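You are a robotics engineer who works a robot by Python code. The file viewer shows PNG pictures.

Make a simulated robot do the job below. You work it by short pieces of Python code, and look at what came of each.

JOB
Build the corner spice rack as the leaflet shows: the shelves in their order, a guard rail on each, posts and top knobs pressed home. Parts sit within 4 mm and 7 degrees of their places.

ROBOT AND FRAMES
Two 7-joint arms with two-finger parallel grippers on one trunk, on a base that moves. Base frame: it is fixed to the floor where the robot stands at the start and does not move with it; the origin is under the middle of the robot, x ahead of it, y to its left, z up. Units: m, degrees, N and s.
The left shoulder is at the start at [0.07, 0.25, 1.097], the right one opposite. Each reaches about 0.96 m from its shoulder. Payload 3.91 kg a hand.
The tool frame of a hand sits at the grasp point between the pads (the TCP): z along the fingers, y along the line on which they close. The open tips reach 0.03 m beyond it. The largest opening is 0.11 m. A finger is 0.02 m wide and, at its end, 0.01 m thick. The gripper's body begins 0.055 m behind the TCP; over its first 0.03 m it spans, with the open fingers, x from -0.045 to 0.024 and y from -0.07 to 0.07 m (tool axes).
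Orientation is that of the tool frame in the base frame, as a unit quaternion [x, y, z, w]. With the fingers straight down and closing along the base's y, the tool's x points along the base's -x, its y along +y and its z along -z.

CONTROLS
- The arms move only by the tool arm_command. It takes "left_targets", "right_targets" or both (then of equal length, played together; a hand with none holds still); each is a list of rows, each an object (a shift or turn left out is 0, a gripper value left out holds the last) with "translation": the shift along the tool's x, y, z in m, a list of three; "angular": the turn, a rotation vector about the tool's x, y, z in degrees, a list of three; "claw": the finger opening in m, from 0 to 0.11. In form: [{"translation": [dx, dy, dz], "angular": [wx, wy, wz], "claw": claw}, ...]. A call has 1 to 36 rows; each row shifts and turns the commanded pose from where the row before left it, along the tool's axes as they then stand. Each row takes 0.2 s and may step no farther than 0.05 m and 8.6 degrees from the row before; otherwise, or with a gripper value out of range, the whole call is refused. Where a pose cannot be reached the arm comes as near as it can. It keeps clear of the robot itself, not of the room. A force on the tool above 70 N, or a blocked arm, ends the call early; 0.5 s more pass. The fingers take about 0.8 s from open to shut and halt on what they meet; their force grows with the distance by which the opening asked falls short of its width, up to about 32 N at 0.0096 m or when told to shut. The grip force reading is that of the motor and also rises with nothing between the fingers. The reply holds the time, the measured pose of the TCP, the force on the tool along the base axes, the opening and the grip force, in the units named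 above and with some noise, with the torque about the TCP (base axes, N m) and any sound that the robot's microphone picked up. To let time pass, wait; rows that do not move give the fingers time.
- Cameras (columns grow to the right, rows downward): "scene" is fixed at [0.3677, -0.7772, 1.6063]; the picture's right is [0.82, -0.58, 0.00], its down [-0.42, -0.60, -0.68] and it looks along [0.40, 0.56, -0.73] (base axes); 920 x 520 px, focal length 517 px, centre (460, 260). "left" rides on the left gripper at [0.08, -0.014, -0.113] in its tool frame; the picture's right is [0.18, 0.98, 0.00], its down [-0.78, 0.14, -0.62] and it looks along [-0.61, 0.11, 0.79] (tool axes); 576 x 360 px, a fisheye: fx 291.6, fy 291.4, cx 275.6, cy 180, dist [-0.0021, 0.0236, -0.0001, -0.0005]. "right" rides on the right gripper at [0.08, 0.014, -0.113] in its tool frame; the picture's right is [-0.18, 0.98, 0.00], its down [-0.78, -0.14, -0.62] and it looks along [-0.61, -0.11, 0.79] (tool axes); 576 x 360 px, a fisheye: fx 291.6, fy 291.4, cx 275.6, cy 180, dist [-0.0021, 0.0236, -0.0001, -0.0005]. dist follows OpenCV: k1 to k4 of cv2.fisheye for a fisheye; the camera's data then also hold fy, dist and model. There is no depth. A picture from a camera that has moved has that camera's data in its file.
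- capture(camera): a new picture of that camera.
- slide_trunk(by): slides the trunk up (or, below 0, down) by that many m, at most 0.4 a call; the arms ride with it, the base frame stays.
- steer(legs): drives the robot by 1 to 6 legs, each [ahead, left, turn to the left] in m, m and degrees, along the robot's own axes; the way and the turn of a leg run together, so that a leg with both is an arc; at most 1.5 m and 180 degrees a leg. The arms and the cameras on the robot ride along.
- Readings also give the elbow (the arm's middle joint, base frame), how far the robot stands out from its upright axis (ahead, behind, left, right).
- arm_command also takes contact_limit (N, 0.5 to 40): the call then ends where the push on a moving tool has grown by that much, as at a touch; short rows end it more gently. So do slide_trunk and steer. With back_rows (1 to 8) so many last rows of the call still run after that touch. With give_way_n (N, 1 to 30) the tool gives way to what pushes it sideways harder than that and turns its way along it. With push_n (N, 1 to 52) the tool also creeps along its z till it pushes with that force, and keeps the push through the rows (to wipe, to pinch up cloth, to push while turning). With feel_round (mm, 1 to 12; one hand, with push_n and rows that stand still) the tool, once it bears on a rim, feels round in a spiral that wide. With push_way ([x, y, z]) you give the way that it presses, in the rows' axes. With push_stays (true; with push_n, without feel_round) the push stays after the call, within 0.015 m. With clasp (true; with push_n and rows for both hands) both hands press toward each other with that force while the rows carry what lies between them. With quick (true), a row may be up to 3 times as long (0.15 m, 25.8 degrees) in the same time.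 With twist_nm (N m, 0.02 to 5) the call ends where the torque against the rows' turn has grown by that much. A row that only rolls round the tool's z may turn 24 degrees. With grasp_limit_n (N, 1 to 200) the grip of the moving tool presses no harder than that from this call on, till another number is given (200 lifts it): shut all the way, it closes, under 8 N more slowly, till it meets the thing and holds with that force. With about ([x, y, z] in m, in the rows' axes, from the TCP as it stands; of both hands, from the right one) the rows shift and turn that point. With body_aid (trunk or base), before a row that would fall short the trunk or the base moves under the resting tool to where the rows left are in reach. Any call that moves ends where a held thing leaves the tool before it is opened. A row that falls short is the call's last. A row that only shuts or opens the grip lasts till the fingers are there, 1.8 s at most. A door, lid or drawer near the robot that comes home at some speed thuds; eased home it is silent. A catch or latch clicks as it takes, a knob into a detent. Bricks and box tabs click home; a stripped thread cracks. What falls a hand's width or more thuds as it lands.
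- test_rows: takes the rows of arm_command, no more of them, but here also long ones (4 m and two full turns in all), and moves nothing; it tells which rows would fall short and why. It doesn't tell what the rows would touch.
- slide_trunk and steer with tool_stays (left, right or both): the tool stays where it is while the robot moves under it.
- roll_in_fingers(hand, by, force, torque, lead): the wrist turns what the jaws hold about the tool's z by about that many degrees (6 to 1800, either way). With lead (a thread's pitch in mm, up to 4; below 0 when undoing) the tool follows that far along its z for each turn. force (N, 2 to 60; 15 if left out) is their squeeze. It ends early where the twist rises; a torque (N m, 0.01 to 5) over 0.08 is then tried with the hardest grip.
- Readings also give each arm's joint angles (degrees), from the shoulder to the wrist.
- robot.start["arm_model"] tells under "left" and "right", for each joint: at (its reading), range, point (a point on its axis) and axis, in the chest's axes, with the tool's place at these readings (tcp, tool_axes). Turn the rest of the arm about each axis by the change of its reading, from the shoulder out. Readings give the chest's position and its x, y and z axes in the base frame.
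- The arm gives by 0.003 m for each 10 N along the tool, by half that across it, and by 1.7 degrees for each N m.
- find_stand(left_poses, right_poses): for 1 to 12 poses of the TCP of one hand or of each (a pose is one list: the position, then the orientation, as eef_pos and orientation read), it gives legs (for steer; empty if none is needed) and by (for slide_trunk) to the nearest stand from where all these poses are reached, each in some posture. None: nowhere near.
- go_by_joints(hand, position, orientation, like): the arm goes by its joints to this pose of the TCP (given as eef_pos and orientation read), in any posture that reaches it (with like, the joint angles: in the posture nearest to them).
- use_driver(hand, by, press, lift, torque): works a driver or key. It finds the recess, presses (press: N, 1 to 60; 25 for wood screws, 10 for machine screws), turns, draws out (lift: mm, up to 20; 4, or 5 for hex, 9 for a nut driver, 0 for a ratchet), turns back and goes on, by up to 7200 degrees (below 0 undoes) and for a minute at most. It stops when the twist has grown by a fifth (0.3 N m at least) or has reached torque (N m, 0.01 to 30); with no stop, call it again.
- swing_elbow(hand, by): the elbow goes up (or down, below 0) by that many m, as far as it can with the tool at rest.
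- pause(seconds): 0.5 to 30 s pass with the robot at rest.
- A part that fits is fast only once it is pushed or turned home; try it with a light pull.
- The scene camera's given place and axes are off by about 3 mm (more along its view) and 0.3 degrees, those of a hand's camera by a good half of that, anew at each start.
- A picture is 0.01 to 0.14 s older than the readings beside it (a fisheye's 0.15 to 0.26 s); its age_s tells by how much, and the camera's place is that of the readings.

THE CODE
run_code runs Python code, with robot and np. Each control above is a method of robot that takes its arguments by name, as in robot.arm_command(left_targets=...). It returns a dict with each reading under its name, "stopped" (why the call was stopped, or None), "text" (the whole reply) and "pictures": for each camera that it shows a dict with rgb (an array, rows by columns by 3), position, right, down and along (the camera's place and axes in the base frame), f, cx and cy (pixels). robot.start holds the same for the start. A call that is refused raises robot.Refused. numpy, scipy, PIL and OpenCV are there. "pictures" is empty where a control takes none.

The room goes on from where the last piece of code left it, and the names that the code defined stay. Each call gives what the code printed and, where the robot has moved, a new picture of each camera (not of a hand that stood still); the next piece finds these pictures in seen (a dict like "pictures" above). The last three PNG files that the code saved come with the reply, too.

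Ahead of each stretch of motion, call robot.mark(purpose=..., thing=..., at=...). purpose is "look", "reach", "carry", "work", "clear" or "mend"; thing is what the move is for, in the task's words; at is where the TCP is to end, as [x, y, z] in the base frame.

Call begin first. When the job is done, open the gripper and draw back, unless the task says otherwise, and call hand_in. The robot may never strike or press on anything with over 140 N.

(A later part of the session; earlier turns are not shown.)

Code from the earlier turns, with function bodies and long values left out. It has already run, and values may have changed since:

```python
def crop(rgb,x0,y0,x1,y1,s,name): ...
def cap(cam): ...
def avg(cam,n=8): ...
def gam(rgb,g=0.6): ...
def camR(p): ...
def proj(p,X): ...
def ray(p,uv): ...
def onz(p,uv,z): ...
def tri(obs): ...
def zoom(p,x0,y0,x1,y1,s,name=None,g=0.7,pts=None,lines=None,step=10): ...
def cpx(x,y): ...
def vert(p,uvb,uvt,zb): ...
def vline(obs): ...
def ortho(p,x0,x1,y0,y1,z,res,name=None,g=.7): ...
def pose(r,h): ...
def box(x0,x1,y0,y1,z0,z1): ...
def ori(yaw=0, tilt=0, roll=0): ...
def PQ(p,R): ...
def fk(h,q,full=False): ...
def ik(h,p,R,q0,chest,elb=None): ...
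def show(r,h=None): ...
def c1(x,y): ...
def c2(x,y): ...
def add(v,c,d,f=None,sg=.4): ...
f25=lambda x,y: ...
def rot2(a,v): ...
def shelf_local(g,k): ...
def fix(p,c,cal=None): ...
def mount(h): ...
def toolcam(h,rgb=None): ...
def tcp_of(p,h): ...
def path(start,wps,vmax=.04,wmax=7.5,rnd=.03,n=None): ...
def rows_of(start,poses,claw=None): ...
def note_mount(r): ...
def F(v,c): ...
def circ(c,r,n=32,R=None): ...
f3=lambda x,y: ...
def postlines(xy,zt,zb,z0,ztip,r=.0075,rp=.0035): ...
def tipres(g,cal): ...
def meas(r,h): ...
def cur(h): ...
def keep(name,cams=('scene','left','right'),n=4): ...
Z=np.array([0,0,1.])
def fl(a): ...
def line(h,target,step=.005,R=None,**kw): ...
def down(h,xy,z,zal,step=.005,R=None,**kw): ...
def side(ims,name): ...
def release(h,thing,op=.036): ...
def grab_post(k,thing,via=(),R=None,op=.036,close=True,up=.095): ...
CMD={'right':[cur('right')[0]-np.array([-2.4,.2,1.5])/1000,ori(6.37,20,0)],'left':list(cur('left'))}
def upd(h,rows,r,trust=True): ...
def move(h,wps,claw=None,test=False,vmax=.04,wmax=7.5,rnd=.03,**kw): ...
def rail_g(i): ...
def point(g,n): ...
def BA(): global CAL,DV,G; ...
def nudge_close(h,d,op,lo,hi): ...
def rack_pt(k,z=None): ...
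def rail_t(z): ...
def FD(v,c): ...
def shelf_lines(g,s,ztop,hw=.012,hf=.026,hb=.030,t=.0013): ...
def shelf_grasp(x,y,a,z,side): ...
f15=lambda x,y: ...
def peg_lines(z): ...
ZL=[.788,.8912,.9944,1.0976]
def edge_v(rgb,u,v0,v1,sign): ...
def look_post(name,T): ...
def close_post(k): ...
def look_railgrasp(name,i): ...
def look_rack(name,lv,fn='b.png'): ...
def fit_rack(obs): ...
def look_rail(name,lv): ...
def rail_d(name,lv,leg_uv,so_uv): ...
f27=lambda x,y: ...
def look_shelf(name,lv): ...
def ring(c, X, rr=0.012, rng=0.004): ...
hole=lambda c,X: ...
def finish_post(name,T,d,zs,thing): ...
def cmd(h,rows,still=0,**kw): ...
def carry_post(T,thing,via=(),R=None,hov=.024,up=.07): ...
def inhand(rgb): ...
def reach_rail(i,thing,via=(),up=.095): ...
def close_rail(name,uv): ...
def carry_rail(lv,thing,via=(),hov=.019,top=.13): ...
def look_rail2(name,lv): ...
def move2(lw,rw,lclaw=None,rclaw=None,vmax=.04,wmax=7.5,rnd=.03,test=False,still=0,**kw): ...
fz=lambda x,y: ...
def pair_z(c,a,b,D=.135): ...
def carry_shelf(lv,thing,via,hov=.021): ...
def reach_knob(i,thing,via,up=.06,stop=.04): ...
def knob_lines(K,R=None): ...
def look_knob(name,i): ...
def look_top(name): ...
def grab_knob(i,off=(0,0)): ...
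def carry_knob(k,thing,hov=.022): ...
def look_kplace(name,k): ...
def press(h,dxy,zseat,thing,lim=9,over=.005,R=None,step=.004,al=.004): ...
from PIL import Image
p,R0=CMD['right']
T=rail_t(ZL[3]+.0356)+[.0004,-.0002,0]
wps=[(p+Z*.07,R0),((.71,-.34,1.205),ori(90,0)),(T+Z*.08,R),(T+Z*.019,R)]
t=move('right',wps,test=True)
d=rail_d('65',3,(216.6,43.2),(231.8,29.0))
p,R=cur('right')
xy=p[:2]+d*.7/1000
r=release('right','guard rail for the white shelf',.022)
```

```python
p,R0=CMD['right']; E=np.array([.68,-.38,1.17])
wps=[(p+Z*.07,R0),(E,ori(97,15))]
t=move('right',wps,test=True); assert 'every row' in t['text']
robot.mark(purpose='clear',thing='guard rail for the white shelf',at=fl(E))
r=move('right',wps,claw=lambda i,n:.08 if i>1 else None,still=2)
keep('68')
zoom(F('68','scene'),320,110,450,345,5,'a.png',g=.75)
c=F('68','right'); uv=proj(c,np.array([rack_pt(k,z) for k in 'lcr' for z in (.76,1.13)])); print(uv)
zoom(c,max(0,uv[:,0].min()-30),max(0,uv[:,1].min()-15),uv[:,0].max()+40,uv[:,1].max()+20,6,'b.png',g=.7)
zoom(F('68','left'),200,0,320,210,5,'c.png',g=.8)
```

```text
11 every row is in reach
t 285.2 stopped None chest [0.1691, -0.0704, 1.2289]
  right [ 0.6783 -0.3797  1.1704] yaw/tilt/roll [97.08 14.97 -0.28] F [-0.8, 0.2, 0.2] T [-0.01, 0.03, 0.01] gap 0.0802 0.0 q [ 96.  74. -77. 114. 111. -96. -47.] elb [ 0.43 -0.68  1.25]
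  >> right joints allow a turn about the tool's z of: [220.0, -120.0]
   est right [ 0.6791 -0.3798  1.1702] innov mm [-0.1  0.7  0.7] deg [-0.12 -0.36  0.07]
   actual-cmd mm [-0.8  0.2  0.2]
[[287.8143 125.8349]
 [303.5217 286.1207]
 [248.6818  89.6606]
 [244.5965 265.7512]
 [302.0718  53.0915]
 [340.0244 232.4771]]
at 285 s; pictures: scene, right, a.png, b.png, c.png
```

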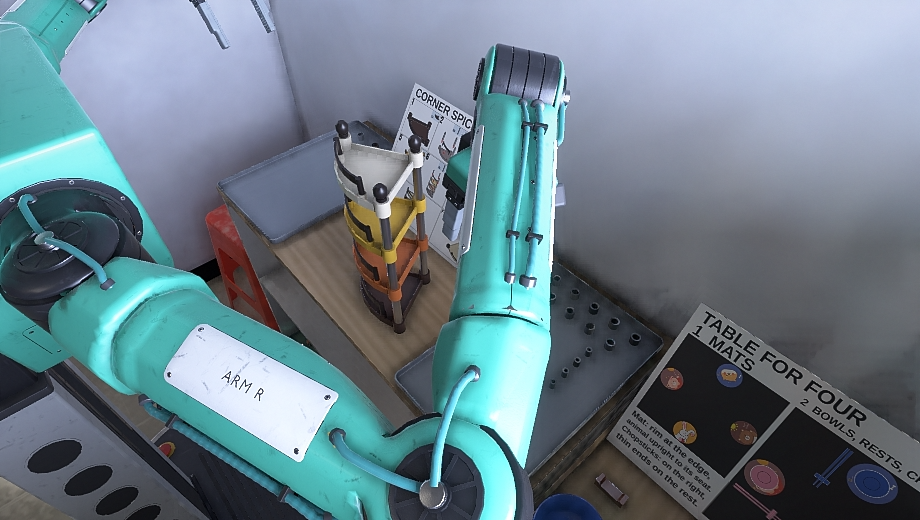

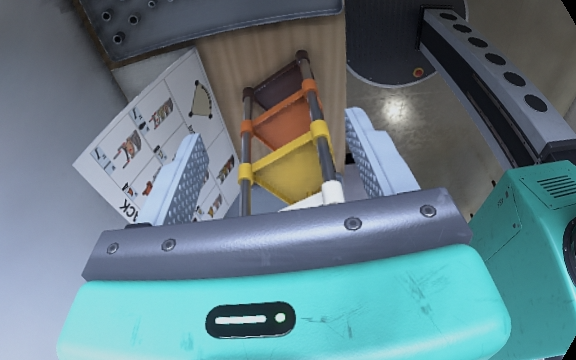

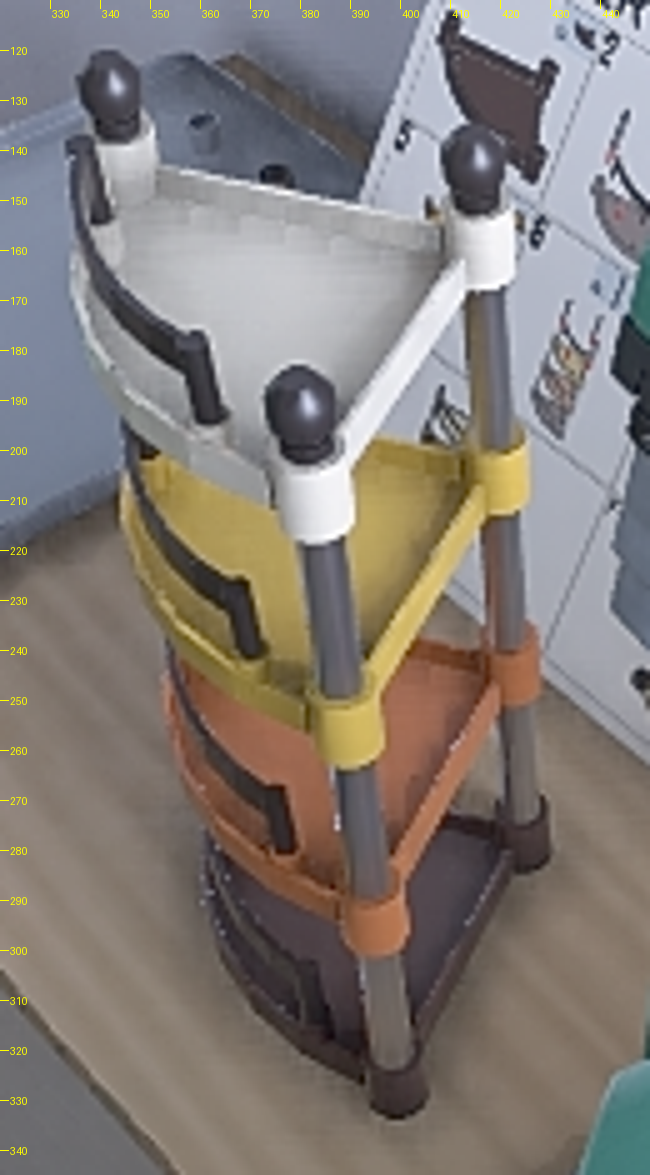

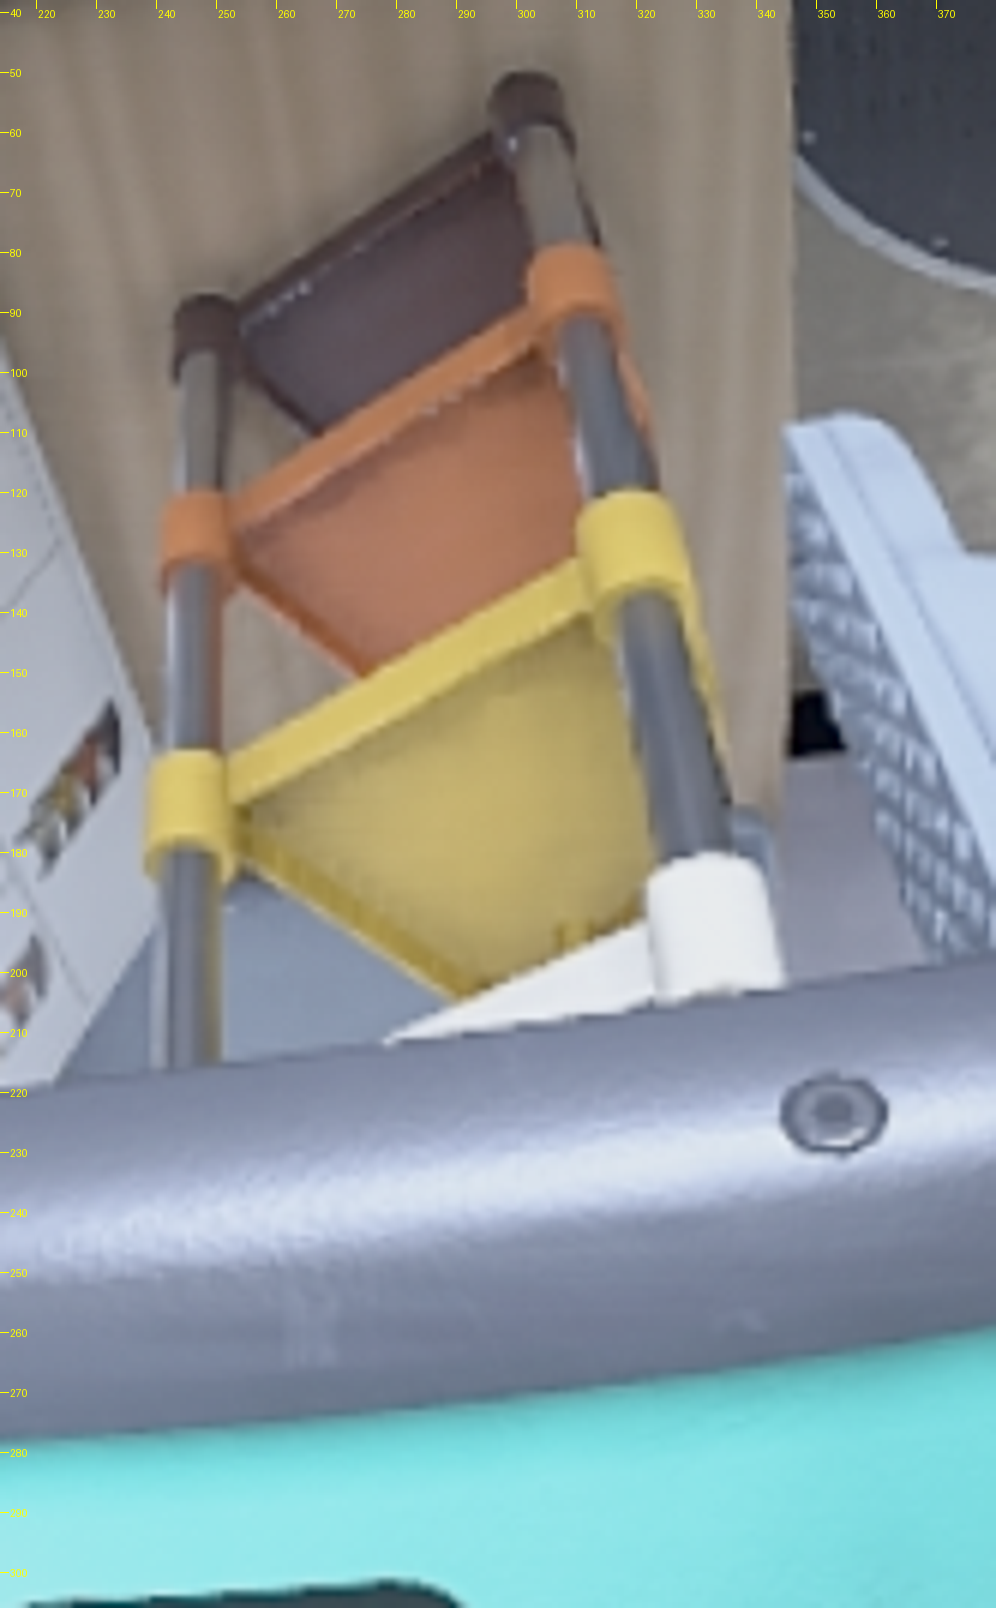

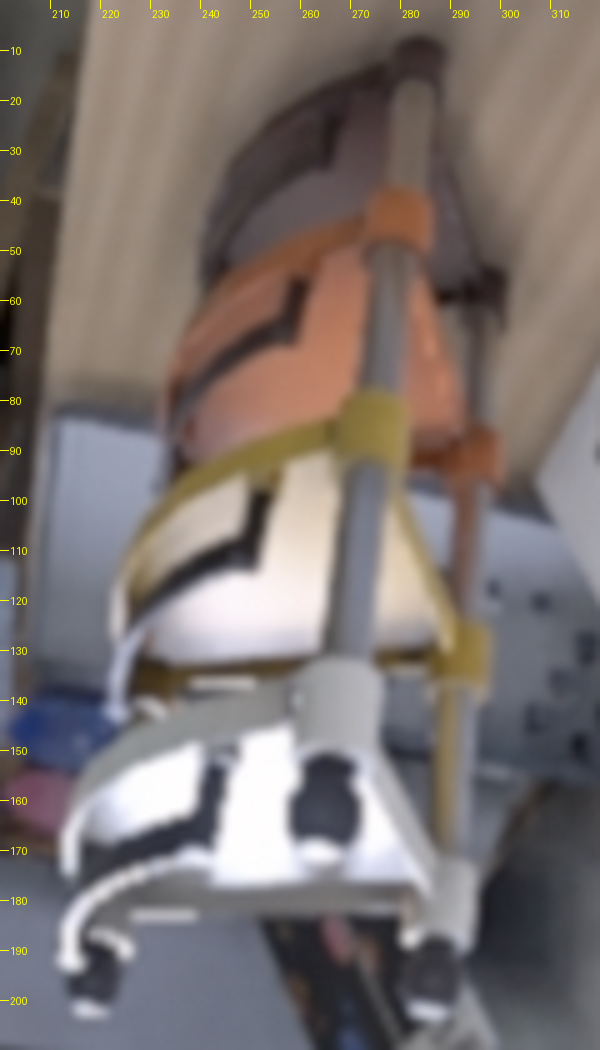

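```python
c=F('68','scene'); Ls=[]
for z in ZL:
    for k in 'lcr': Ls.append(circ(rack_pt(k,z),.012))
    for k in '12': Ls.append(circ(rack_pt(k,z+.0356-.0124),.0048))
for k in 'lcr': Ls.append(circ(rack_pt(k,ZL[3]+.0285),.0058))
side([zoom(c,325,112,440,340,6,g=.7,lines=[proj(c,L) for L in Ls])],'a.png')
a=Image.fromarray(np.uint8(robot.start['pictures']['scene']['rgb'])); b=Image.fromarray(np.uint8(np.clip(c['rgb'],0,255)))
W=Image.new('RGB',(920,1040)); W.paste(a,(0,0)); W.paste(b,(0,520)); W.save('b.png')
```

```text
at 285 s; pictures: a.png, b.png
```

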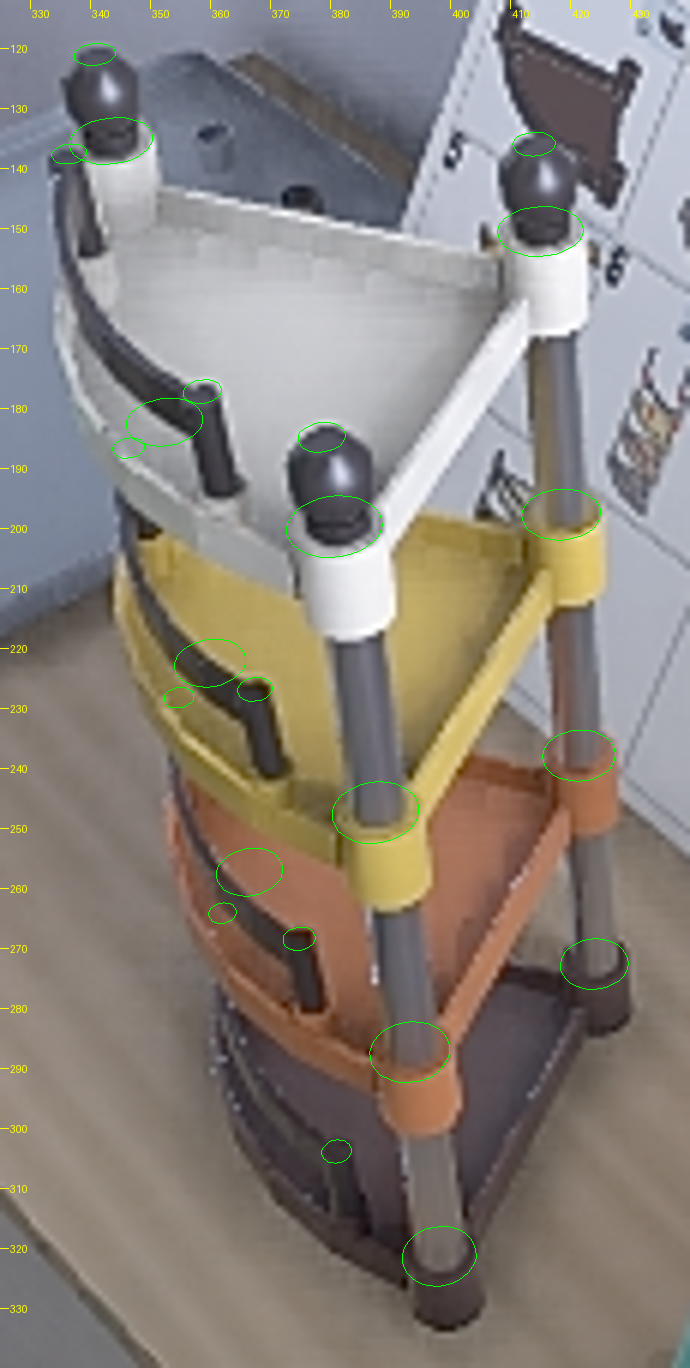

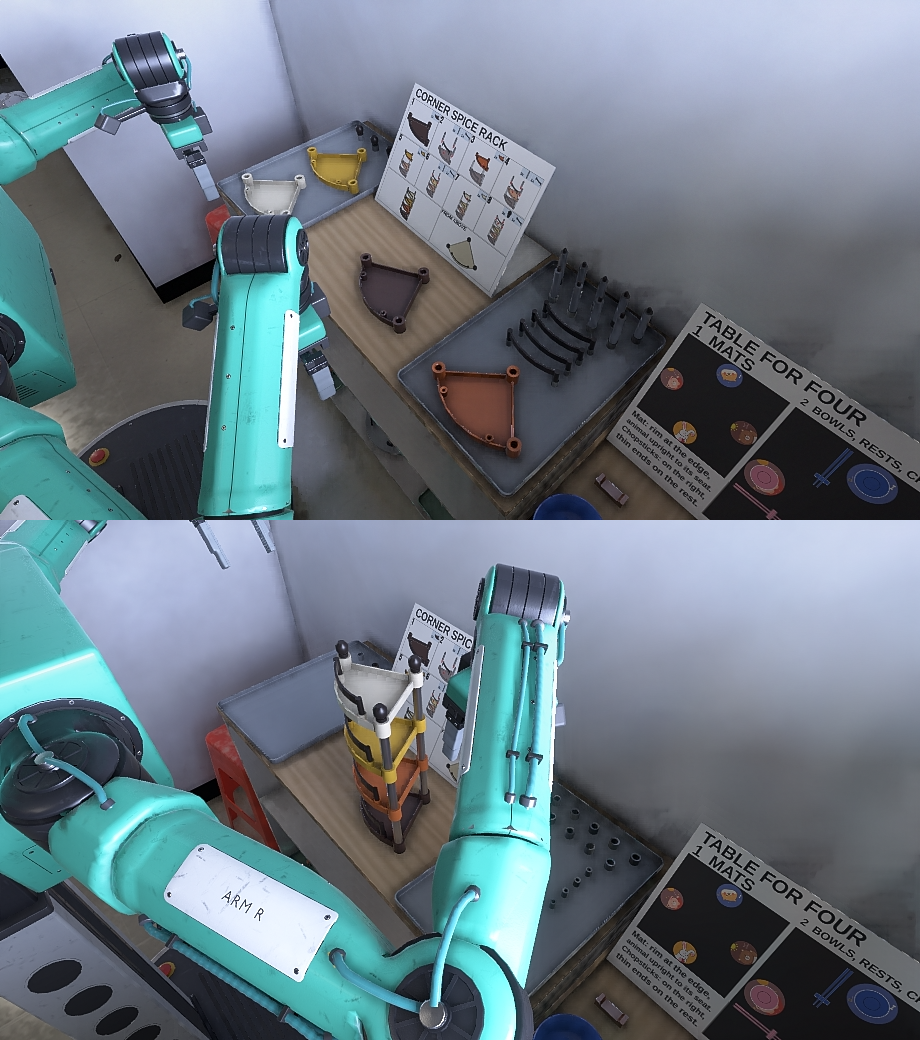

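Request:
hand_in()

```text
Handed in.
```

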